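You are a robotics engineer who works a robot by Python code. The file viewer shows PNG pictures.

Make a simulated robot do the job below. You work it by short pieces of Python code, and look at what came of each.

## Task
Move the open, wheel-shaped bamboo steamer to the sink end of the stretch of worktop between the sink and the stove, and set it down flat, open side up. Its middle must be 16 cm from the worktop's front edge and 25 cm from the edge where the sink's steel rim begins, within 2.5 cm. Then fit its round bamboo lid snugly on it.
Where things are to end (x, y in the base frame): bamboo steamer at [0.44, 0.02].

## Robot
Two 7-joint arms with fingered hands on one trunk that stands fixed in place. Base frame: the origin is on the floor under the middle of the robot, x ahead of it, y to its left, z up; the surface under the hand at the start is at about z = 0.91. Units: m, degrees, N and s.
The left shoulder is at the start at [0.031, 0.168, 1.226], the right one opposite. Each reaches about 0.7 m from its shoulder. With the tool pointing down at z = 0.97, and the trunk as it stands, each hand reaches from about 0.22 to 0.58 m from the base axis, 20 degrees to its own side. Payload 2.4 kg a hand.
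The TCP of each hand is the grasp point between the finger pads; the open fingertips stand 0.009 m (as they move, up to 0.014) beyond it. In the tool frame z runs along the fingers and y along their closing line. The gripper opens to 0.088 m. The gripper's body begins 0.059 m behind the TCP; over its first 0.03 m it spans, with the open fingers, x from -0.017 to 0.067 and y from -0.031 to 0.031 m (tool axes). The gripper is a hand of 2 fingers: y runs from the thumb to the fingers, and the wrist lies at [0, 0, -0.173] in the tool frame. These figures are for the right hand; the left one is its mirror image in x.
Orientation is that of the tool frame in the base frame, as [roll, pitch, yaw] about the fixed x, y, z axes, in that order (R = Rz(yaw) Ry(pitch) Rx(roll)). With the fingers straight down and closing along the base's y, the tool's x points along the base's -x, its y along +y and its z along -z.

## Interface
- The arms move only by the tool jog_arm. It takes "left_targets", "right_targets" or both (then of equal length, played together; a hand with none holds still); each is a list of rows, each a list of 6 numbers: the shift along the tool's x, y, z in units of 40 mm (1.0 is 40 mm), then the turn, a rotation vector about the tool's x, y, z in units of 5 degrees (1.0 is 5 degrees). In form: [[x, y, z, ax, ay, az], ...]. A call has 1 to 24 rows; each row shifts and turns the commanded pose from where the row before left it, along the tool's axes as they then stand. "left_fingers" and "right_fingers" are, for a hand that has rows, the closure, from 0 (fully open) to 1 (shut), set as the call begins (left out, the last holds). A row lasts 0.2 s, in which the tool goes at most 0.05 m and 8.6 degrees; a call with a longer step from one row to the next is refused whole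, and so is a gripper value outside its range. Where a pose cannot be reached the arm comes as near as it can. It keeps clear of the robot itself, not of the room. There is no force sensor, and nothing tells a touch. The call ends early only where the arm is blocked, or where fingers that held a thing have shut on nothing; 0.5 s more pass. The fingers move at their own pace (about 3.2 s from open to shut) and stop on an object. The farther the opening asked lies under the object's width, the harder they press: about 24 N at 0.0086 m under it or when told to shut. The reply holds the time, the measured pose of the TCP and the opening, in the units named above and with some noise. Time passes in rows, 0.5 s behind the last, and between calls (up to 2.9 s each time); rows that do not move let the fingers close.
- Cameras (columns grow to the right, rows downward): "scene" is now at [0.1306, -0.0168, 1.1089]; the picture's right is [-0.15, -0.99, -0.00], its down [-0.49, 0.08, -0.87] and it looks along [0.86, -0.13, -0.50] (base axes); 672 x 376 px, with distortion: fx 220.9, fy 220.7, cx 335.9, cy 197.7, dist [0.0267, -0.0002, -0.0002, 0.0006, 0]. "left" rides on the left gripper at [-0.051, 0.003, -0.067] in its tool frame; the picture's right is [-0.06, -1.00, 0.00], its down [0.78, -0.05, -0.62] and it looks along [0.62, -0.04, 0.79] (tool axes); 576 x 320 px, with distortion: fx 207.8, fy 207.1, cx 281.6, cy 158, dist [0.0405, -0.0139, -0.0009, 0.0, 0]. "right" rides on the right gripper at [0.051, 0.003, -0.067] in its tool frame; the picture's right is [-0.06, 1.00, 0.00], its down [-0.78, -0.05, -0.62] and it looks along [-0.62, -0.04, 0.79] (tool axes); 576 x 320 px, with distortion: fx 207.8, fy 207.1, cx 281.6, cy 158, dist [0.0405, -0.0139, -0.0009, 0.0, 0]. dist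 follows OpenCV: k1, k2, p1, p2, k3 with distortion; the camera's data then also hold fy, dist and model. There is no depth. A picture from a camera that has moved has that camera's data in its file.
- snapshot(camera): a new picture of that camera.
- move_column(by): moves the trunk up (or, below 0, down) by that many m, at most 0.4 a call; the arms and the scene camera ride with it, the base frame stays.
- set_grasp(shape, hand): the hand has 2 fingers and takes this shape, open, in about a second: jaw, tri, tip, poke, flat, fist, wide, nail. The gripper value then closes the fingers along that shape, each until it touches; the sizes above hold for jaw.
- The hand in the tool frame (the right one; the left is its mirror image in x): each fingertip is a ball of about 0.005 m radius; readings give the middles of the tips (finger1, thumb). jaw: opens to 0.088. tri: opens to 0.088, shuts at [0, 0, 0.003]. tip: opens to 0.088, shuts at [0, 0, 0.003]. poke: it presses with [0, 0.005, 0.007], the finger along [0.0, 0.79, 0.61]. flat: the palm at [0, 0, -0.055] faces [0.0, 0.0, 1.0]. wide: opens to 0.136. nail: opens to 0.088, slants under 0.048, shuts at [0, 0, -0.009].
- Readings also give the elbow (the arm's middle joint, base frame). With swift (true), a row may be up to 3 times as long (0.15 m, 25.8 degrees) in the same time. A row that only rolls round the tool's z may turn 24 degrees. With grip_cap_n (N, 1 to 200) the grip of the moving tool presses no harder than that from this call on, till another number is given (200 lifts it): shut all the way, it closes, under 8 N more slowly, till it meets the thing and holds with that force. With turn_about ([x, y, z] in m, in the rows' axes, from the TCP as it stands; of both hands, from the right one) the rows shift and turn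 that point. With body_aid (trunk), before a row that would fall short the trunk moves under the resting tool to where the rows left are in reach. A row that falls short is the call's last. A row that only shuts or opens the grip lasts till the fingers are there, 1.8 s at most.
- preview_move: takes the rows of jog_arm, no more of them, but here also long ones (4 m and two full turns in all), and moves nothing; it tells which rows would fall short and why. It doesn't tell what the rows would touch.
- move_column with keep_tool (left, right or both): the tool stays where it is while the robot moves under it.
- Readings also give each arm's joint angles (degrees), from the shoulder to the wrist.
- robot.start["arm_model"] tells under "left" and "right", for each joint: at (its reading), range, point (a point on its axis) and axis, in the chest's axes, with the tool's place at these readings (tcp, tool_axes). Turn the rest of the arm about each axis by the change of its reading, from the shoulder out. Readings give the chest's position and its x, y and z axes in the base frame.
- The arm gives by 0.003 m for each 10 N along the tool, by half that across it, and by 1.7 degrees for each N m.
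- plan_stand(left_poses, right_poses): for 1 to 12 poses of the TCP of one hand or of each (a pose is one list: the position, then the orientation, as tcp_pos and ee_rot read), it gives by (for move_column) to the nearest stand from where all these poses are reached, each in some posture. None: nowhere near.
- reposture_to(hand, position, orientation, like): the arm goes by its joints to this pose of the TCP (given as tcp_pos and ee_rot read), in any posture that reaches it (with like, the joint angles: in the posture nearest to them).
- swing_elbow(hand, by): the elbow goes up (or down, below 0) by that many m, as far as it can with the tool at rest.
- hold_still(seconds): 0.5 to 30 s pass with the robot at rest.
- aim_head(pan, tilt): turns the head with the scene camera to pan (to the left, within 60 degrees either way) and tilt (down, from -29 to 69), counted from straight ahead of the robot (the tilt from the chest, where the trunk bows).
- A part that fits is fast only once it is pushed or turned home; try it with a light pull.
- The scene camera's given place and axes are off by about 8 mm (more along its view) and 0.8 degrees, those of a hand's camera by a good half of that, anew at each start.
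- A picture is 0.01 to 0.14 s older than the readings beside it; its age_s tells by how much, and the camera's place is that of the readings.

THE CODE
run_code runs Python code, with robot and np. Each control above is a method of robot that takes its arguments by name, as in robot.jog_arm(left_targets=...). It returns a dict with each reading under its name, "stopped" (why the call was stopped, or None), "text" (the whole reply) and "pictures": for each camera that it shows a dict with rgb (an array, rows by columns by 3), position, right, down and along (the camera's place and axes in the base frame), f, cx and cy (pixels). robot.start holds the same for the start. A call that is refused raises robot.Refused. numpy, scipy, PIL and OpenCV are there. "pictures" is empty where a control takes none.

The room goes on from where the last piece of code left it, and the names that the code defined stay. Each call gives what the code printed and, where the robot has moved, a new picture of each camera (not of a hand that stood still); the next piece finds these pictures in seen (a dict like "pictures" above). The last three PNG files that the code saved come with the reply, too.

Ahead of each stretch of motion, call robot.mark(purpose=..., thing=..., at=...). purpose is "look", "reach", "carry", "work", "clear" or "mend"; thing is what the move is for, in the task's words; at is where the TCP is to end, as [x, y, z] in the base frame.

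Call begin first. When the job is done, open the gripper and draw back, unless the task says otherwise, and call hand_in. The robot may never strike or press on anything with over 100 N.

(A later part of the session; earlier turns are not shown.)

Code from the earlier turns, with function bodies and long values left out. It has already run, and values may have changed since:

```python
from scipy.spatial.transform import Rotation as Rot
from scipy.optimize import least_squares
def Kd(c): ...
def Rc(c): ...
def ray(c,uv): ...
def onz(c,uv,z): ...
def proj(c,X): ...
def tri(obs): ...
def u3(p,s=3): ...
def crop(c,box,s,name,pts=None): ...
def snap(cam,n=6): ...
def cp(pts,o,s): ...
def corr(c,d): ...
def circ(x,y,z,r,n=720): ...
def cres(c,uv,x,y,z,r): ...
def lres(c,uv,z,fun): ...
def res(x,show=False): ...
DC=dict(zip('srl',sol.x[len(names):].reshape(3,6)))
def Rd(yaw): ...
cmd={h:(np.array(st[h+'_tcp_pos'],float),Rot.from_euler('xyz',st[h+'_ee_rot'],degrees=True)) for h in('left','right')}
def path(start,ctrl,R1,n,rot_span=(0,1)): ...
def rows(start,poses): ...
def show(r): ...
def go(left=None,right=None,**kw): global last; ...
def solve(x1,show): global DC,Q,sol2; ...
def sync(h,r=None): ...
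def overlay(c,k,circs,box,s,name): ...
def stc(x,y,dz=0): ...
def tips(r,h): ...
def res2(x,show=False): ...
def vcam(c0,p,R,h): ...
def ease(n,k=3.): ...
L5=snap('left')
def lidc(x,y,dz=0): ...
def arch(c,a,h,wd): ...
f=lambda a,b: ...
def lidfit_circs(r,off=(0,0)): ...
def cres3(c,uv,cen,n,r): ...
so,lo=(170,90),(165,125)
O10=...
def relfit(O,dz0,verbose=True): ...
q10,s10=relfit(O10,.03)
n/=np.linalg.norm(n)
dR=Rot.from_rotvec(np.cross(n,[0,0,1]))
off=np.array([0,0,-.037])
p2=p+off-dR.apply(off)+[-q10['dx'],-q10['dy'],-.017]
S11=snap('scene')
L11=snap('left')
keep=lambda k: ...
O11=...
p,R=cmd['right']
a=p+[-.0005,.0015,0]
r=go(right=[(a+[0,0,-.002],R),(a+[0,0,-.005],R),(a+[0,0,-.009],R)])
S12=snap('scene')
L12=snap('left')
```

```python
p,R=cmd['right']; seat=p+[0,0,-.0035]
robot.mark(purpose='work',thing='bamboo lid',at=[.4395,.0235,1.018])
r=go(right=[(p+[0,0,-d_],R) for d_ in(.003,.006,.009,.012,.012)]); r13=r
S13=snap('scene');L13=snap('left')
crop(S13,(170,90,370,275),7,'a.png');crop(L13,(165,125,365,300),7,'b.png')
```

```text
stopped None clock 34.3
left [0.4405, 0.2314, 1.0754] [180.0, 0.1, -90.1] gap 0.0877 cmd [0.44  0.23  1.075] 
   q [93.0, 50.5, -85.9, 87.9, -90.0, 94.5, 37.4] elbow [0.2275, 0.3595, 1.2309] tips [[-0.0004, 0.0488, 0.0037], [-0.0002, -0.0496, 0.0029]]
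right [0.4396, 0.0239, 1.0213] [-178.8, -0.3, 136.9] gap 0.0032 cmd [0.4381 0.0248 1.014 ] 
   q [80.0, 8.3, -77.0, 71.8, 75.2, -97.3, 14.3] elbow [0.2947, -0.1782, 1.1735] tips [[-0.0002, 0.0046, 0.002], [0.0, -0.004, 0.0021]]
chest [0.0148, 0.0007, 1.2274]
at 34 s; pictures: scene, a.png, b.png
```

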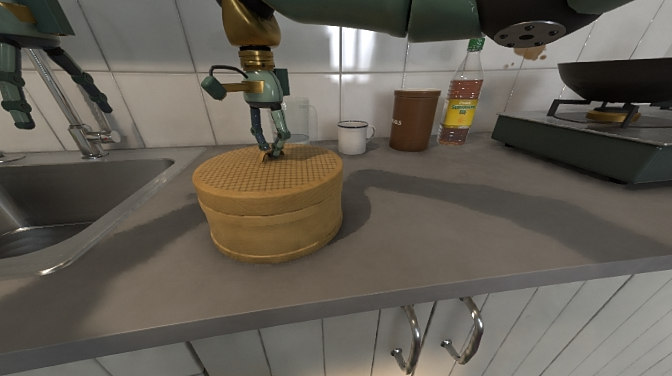

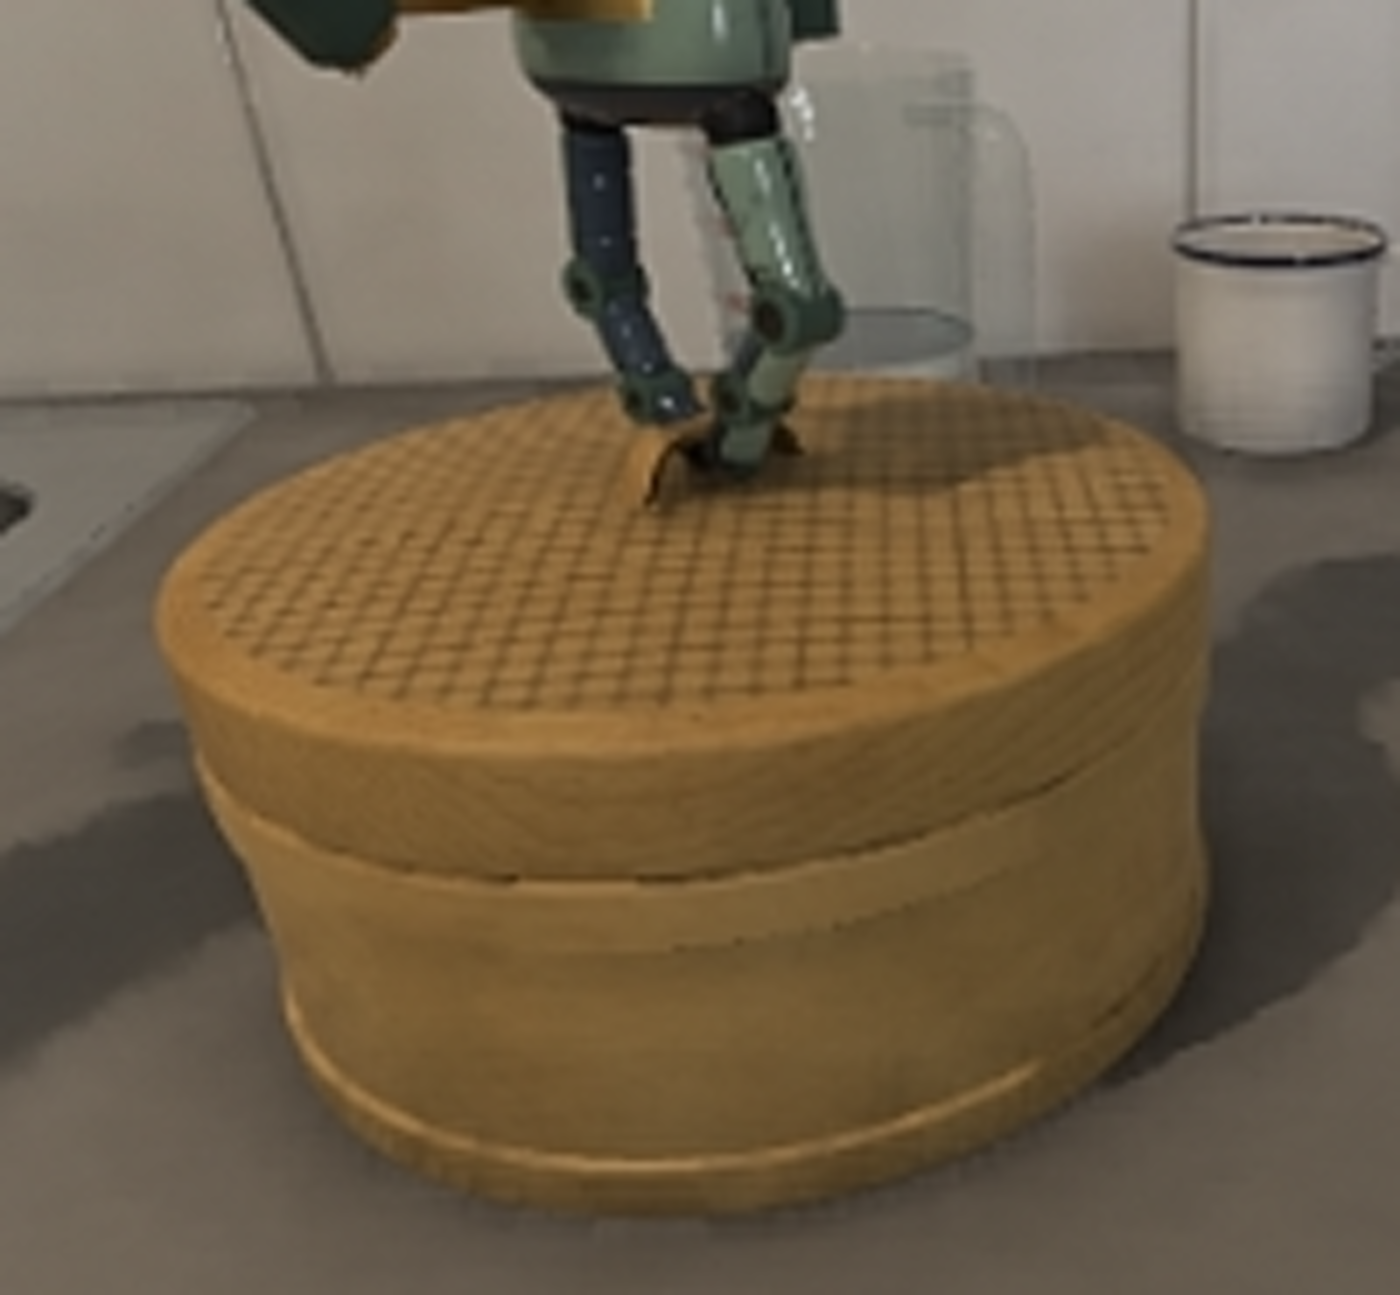

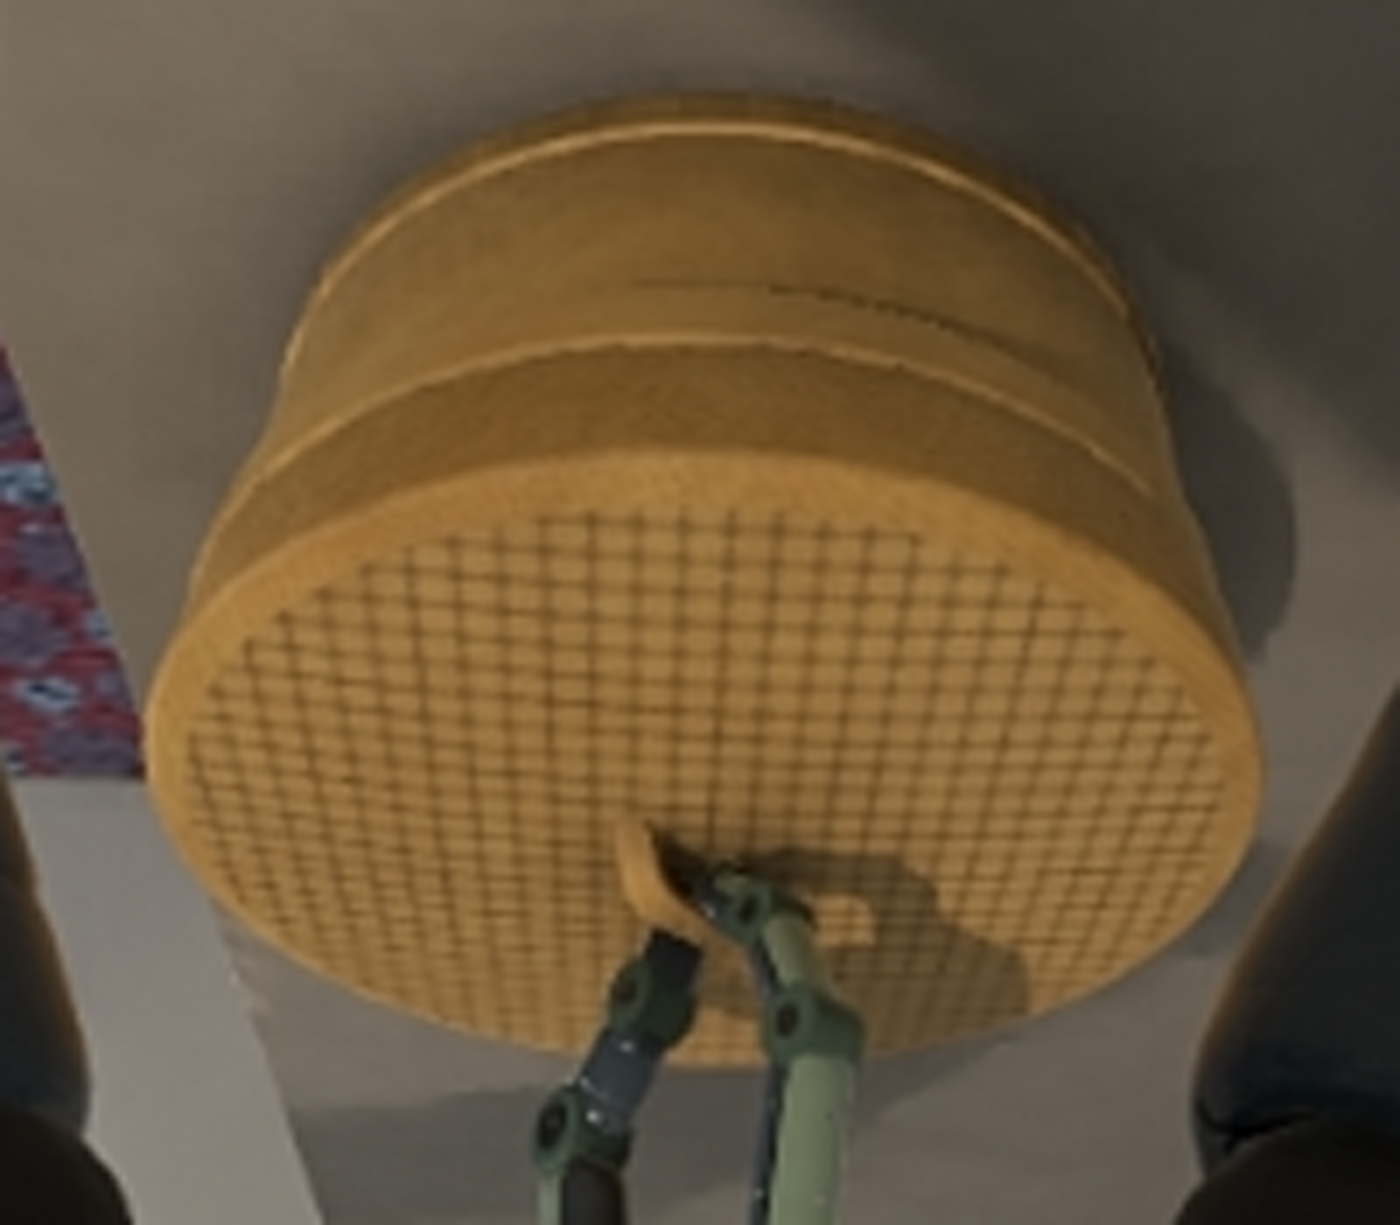

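```python
p,R=cmd['right']
robot.mark(purpose='work',thing='bamboo lid',at=[.4395,.0235,1.0255])
r=go(right=[(p+[0,0,d_],R) for d_ in(.006,.011,.0145)]); r14=r
S14=snap('scene');L14=snap('left')
crop(S14,(170,90,370,275),7,'a.png');crop(L14,(165,125,365,300),7,'b.png')
```

```text
stopped None clock 35.2
left [0.4406, 0.2311, 1.0767] [180.0, 0.0, -90.1] gap 0.0877 cmd [0.44  0.23  1.075] 
   q [93.2, 50.8, -85.8, 88.5, -89.9, 94.6, 37.7] elbow [0.2229, 0.3612, 1.2313] tips [[-0.0004, 0.0488, 0.0037], [-0.0002, -0.0496, 0.0029]]
right [0.4388, 0.0244, 1.0255] [-178.8, -0.1, 136.9] gap 0.0011 cmd [0.4381 0.0248 1.0285] 
   q [80.5, 8.6, -76.7, 73.2, 75.4, -98.3, 15.4] elbow [0.2992, -0.1825, 1.1757] tips [[-0.0002, 0.0046, 0.002], [0.0, -0.004, 0.0021]]
chest [0.0161, 0.0009, 1.2266]
at 35 s; pictures: scene, right, a.png, b.png
```

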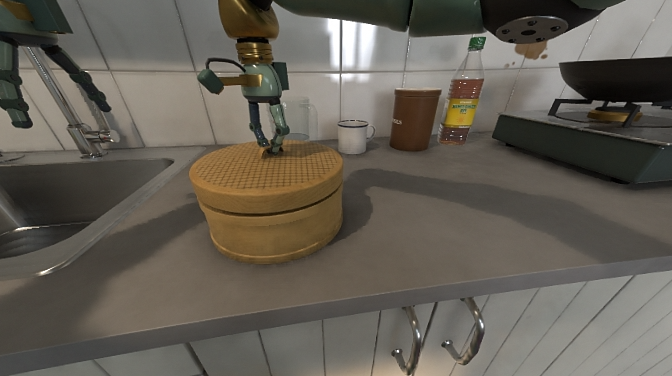

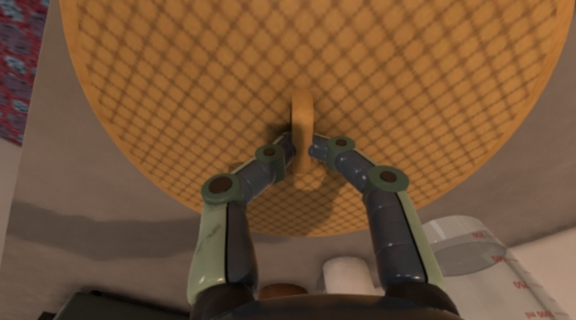

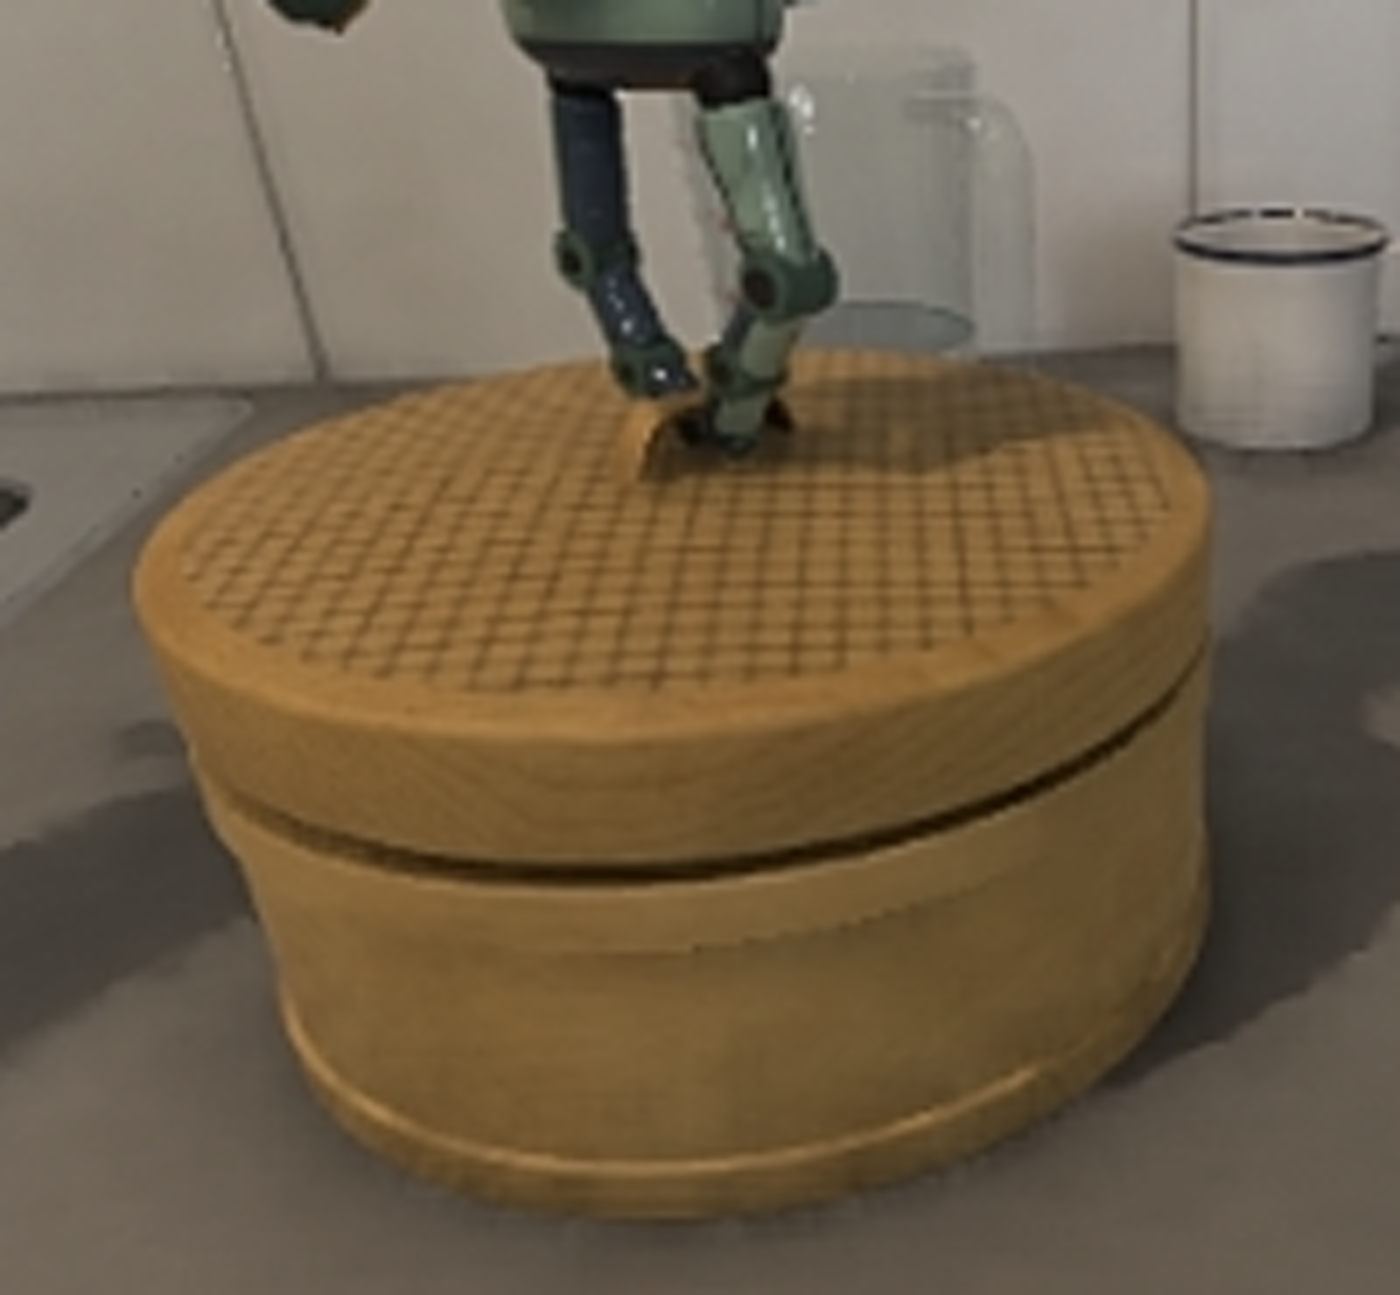

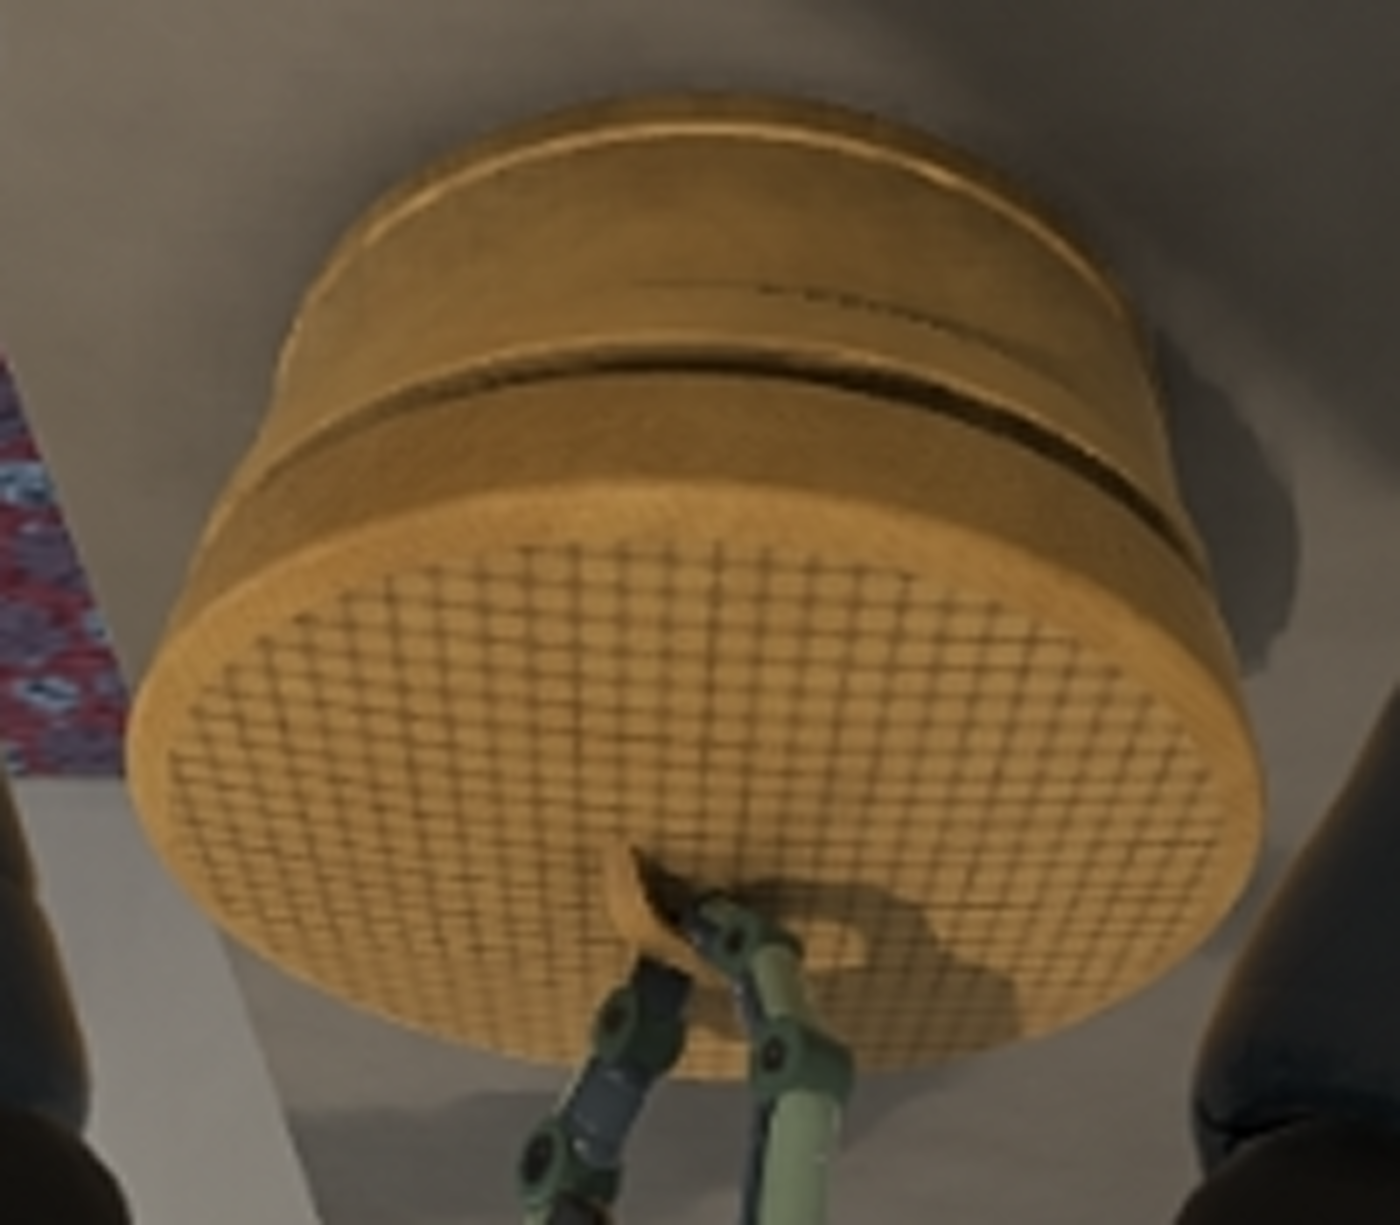

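```python
p,R=cmd['right']
robot.mark(purpose='work',thing='bamboo lid',at=[.4395,.0235,1.020])
zs=[1.033,1.037,1.037,1.032,1.027,1.022,1.017,1.013,1.0095,1.0095]
r=go(right=[(np.array([p[0],p[1],z]),R) for z in zs[:6]])
print('in?',r['right_tcp_pos'][2])
assert r['right_tcp_pos'][2]<1.0232
r=go(right=[(np.array([p[0],p[1],z]),R) for z in zs[6:]]); r15=r
S15=snap('scene');L15=snap('left')
crop(S15,(170,90,370,275),5,'a.png');crop(L15,(165,125,365,300),5,'b.png')
```

```text
stopped None clock 36.7
left [0.4405, 0.2311, 1.0766] [180.0, 0.1, -90.1] gap 0.0877 cmd [0.44  0.23  1.075] 
   q [93.2, 50.8, -85.8, 88.5, -89.9, 94.6, 37.7] elbow [0.2229, 0.3612, 1.2313] tips [[-0.0004, 0.0488, 0.0037], [-0.0002, -0.0496, 0.0029]]
right [0.439, 0.024, 1.0217] [-178.7, -0.1, 136.9] gap 0.0011 cmd [0.4381 0.0248 1.022 ] 
   q [79.9, 8.5, -76.8, 72.7, 74.9, -98.0, 15.0] elbow [0.2965, -0.1816, 1.1765] tips [[-0.0003, 0.0036, 0.0028], [0.0, -0.004, 0.0021]]
chest [0.016, 0.0009, 1.2267]
in? 1.0217
stopped None clock 37.9
left [0.4418, 0.2304, 1.0772] [180.0, 0.1, -90.1] gap 0.0877 cmd [0.44  0.23  1.075] 
   q [93.0, 50.3, -85.9, 87.5, -90.0, 94.5, 37.1] elbow [0.2227, 0.3603, 1.2321] tips [[-0.0004, 0.0488, 0.0037], [-0.0002, -0.0496, 0.0029]]
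right [0.4392, 0.0236, 1.0191] [-178.8, 0.1, 137.0] gap 0.0052 cmd [0.4381 0.0248 1.0095] 
   q [79.6, 8.2, -76.8, 71.7, 74.5, -97.5, 14.1] elbow [0.2954, -0.1787, 1.1711] tips [[-0.0003, 0.004, 0.0004], [0.0006, -0.0033, 0.0002]]
chest [0.0117, -0.0005, 1.2268]
at 38 s; pictures: scene, right, a.png, b.png
```

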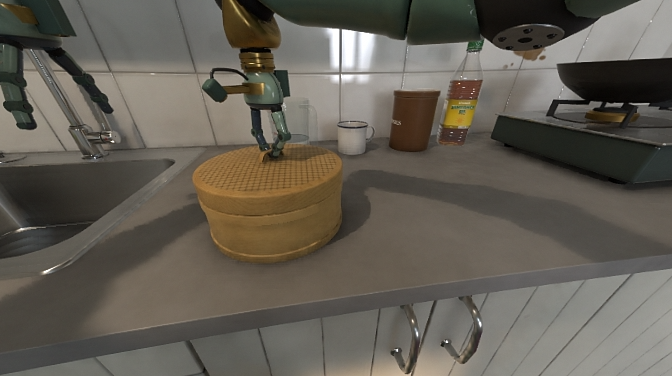

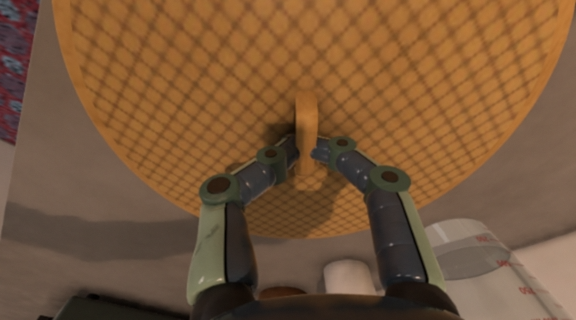

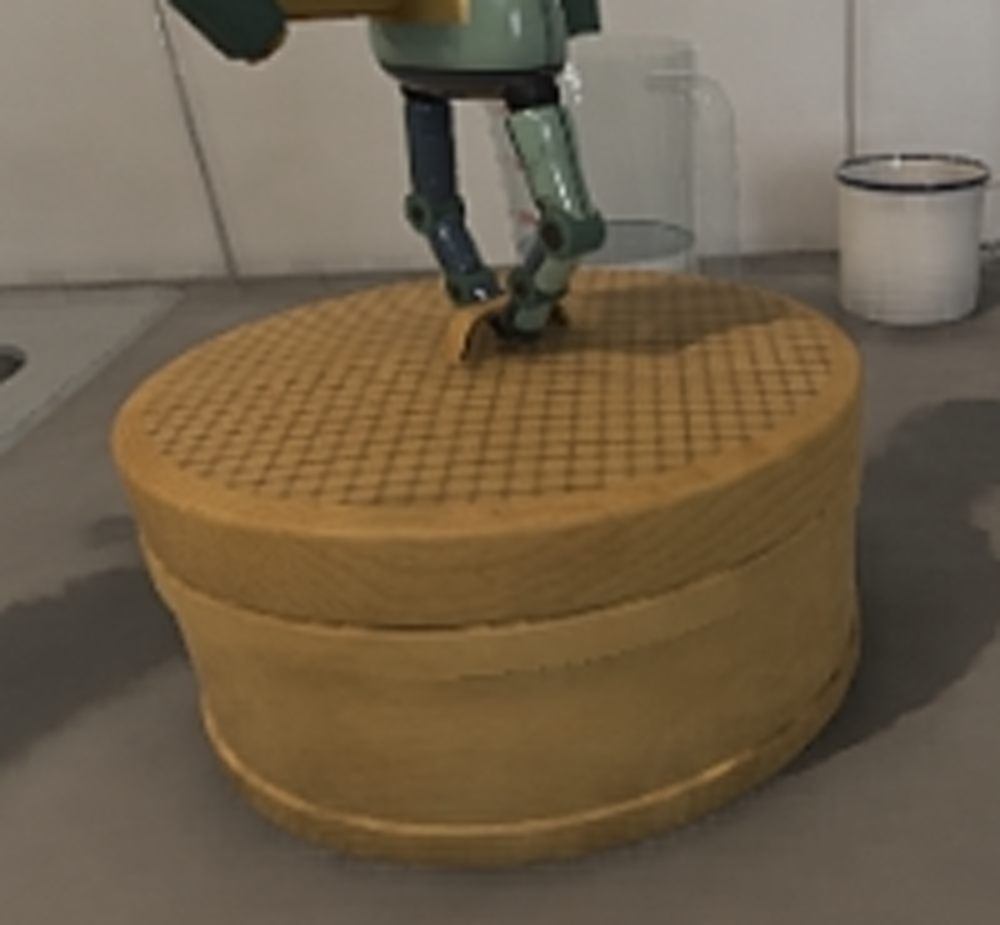

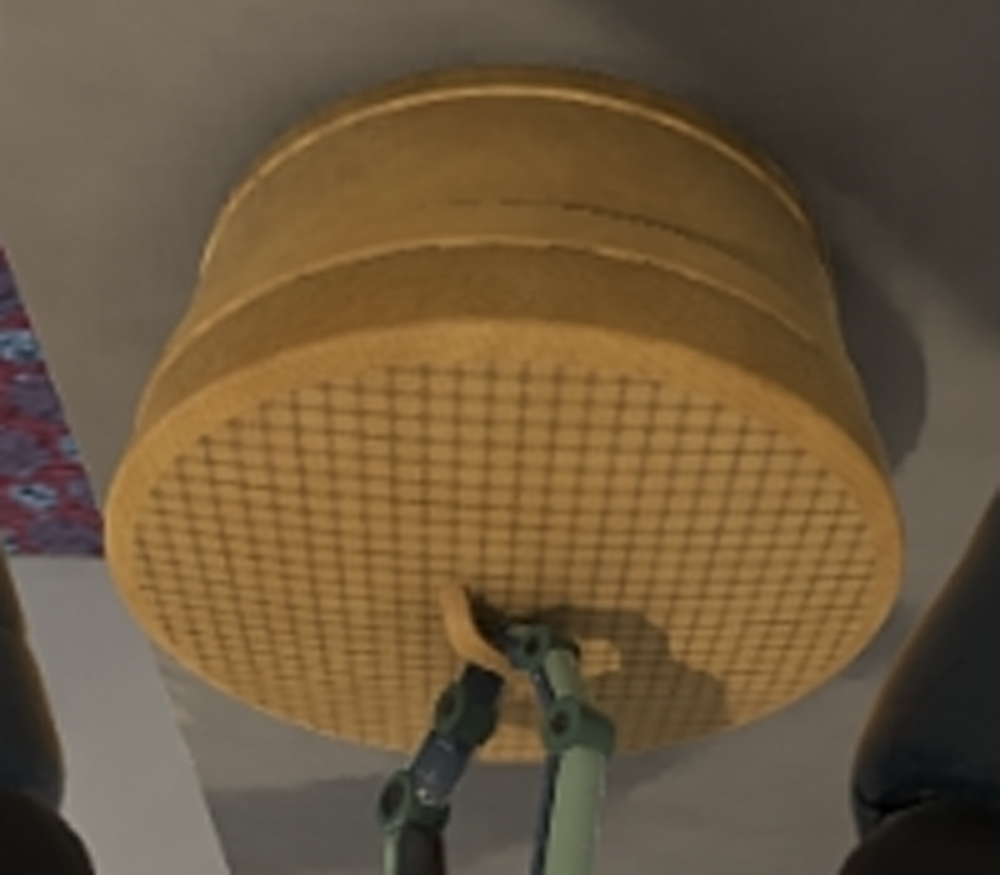

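```python
p,R=cmd['right']; rel=np.array([p[0],p[1],1.0238]); end=np.array([.39,-.13,1.10])
robot.mark(purpose='clear',thing='bamboo lid',at=end.tolist())
r=go(right=[(rel+[0,0,-.006],R),(rel,R)])
r=go(right=[(rel,R)],right_fingers=.68)
assert r['right_fingertips'][0][1]-r['right_fingertips'][1][1]>.032
r=go(right=path(cmd['right'],[rel+[0,0,.06],rel+[0,0,.075],end],Rd(-43),9),right_fingers=0)
S16=snap('scene');L16=snap('left');R16=snap('right')
crop(S16,(170,90,370,275),7,'a.png');crop(L16,(165,125,365,300),7,'b.png')
```

```text
stopped None clock 38.8
left [0.4417, 0.231, 1.0763] [180.0, 0.1, -90.0] gap 0.0877 cmd [0.44  0.23  1.075] 
   q [93.2, 50.8, -85.8, 88.5, -89.9, 94.7, 37.6] elbow [0.2212, 0.3627, 1.2324] tips [[-0.0004, 0.0488, 0.0037], [-0.0002, -0.0496, 0.0029]]
right [0.4422, 0.0229, 1.0219] [-178.5, 0.0, 136.9] gap 0.0028 cmd [0.4381 0.0248 1.0238] 
   q [79.9, 8.5, -76.5, 72.5, 74.8, -98.3, 14.8] elbow [0.2983, -0.1785, 1.1723] tips [[-0.0004, 0.0029, 0.0027], [-0.0002, -0.0031, 0.0006]]
chest [0.0155, 0.0014, 1.2265]
stopped None clock 40.7
left [0.4416, 0.2309, 1.0762] [180.0, 0.1, -90.1] gap 0.0877 cmd [0.44  0.23  1.075] 
   q [93.1, 50.8, -85.8, 88.5, -89.9, 94.6, 37.6] elbow [0.2212, 0.3627, 1.2324] tips [[-0.0004, 0.0488, 0.0037], [-0.0002, -0.0496, 0.0029]]
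right [0.4404, 0.0243, 1.0241] [-178.8, -0.1, 136.9] gap 0.0271 cmd [0.4381 0.0248 1.0238] 
   q [79.9, 8.6, -76.4, 72.7, 74.7, -98.2, 14.8] elbow [0.2956, -0.1816, 1.1738] tips [[0.0003, 0.0183, 0.0036], [0.0005, -0.0198, 0.003]]
chest [0.0154, 0.0014, 1.2267]
stopped None clock 43.5
left [0.4408, 0.2294, 1.0754] [180.0, 0.1, -90.1] gap 0.0877 cmd [0.44  0.23  1.075] 
   q [93.1, 50.8, -85.8, 88.4, -89.9, 94.6, 37.6] elbow [0.2212, 0.3627, 1.2324] tips [[-0.0004, 0.0488, 0.0037], [-0.0002, -0.0496, 0.0029]]
right [0.3903, -0.1308, 1.0988] [-179.7, 0.1, 136.8] gap 0.087 cmd [ 0.39 -0.13  1.1 ] 
   q [89.4, 42.7, -76.1, 105.0, 90.6, -102.2, 15.1] elbow [0.2475, -0.3314, 1.2209] tips [[0.0003, 0.0495, 0.0028], [-0.0002, -0.0501, 0.0033]]
chest [0.0159, 0.0013, 1.228]
at 43 s; pictures: scene, right, a.png, b.png
```

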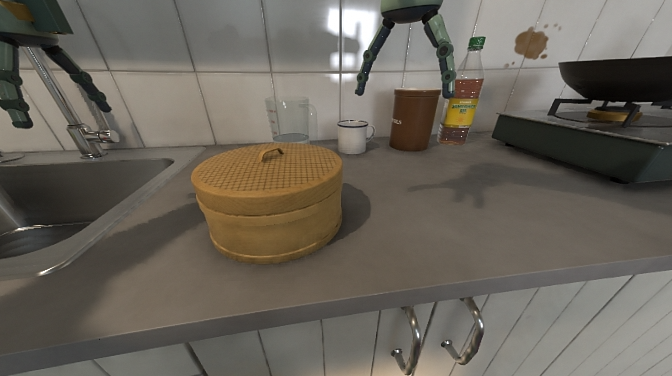

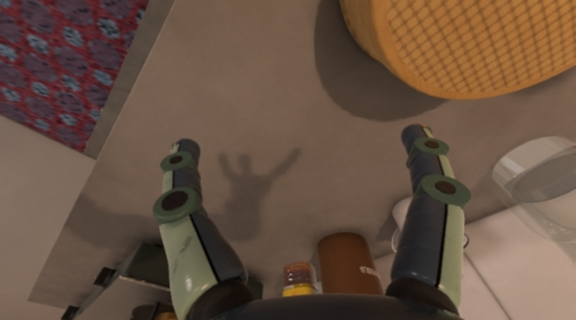

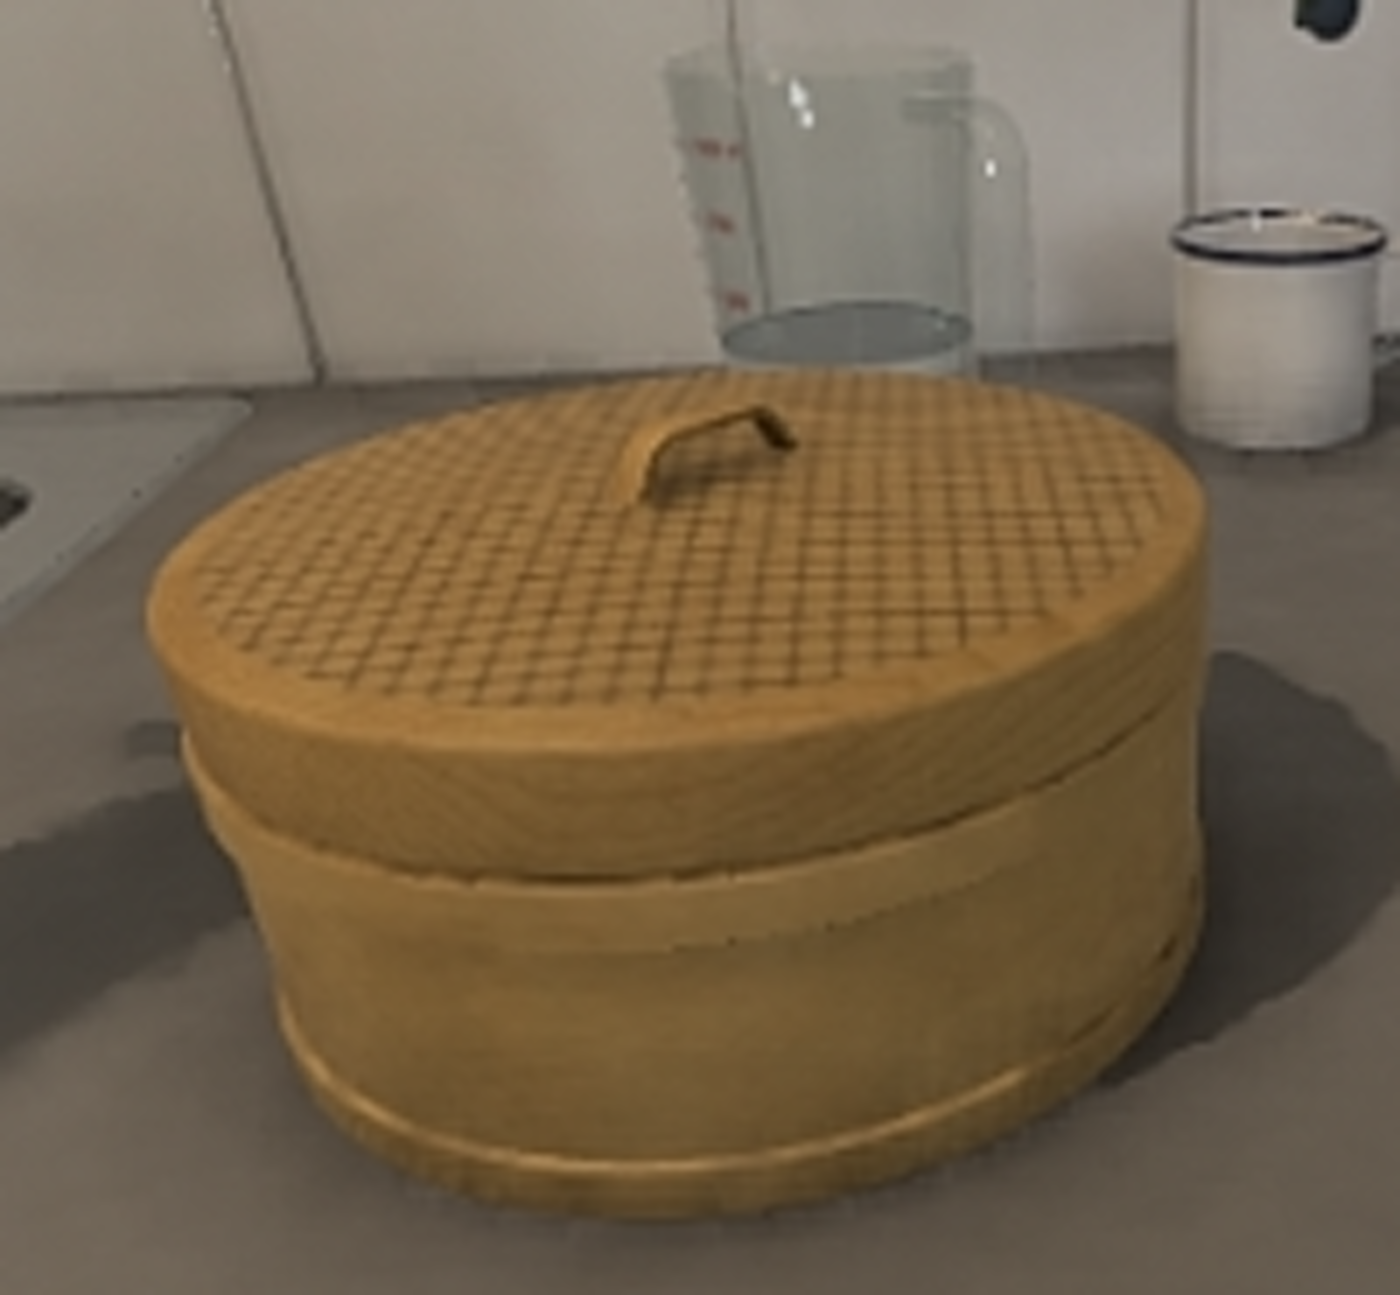

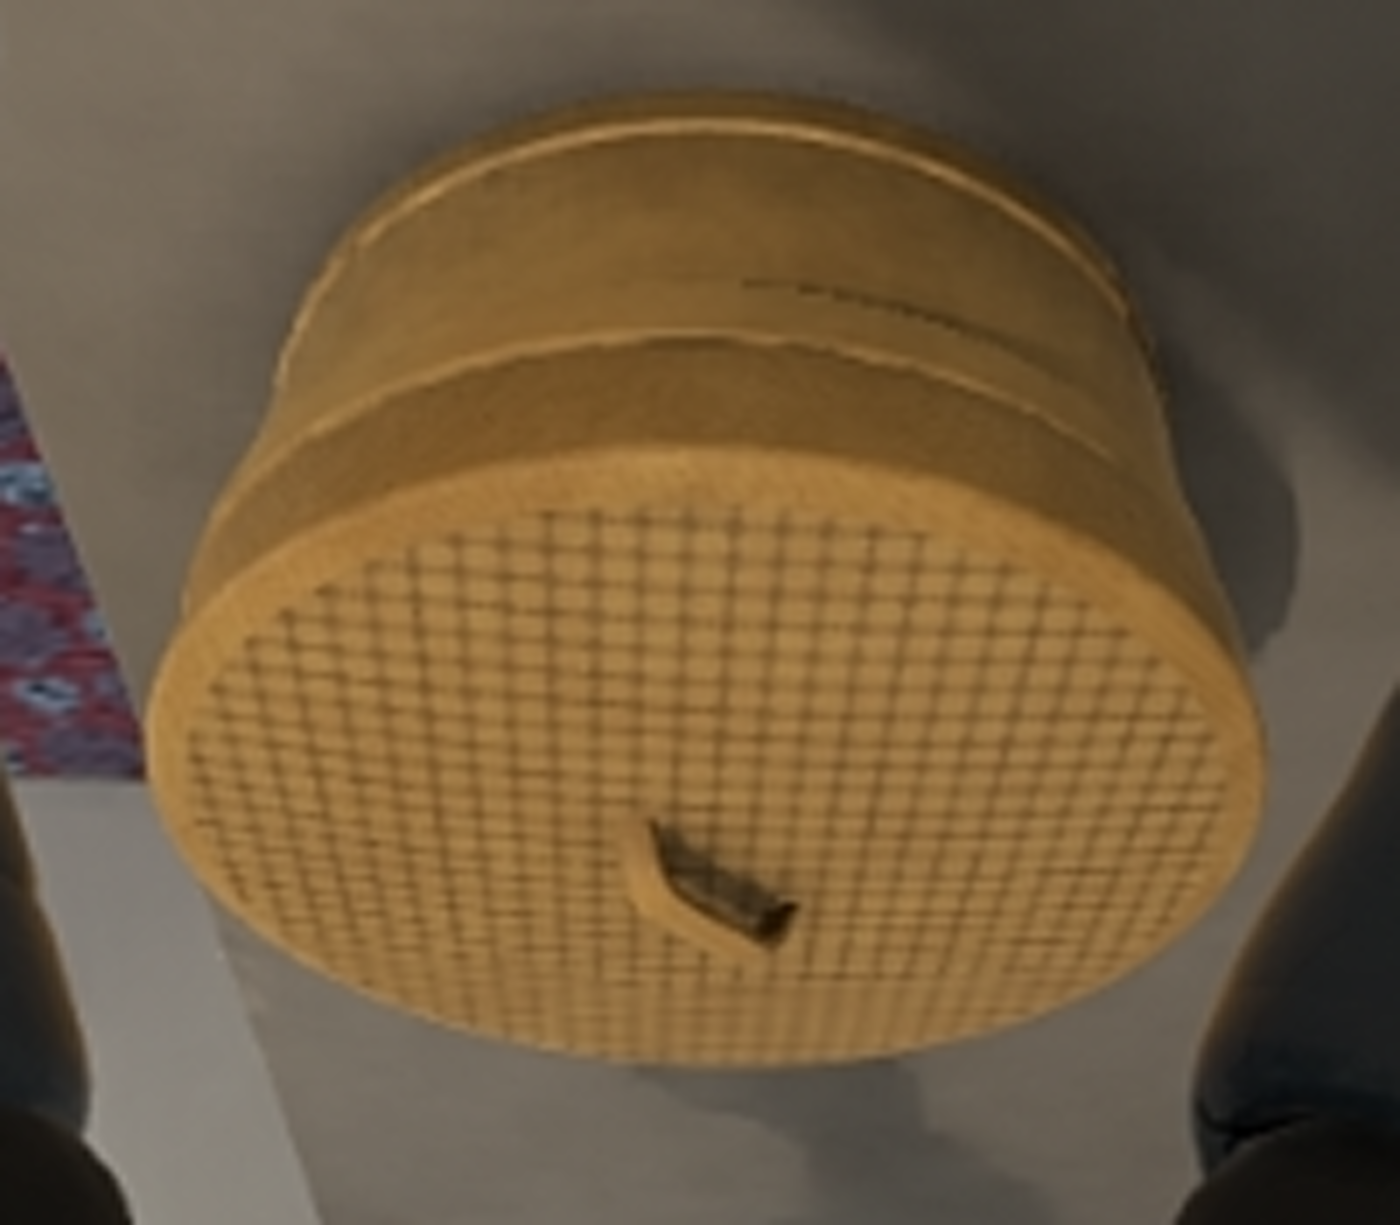

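```python
a=cp([(146,612),(180,545),(280,478),(420,422),(570,387),(850,369),(1020,388),(1130,428),(1208,515),(600,750),(400,745)],so,7)
b=cp([(146,745),(180,650),(350,510),(500,462),(700,446),(900,472),(1100,555),(1268,780),(1230,875),(1100,980),(900,1050),(720,1067),(520,1046),(350,990),(210,890)],lo,7)
def f(x):
    n=np.array([x[3],x[4],1]);n/=np.linalg.norm(n)
    return np.r_[cres3(corr(S16,DC['s']),a,x[:3],n,.0982),cres3(corr(L16,DC['l']),b,x[:3],n,.0982)]
s=least_squares(f,[.44,.026,1.004,0,0],x_scale=.01); print(s.x,np.abs(s.fun).max())
print('front',s.x[0]-Q['fx'],'sink',Q['sky']-s.x[1],'tilt',np.degrees(np.hypot(*s.x[3:])))
print('sink edge from the left camera',onz(corr(L5,DC['l']),[[430,8],[570,22]],.912))
```

```text
[0.441  0.0279 1.0064 0.0022 0.0067] 2.7709629678498406
front 0.16117704066687005 sink 0.24738628443036742 tilt 0.4041868945782295
sink edge from the left camera [[0.5761 0.2724 0.912 ]
 [0.7121 0.2716 0.912 ]]
at 43 s; pictures: none, as the robot has not moved
```

Request:
hand_in()

```text
Handed in.
```

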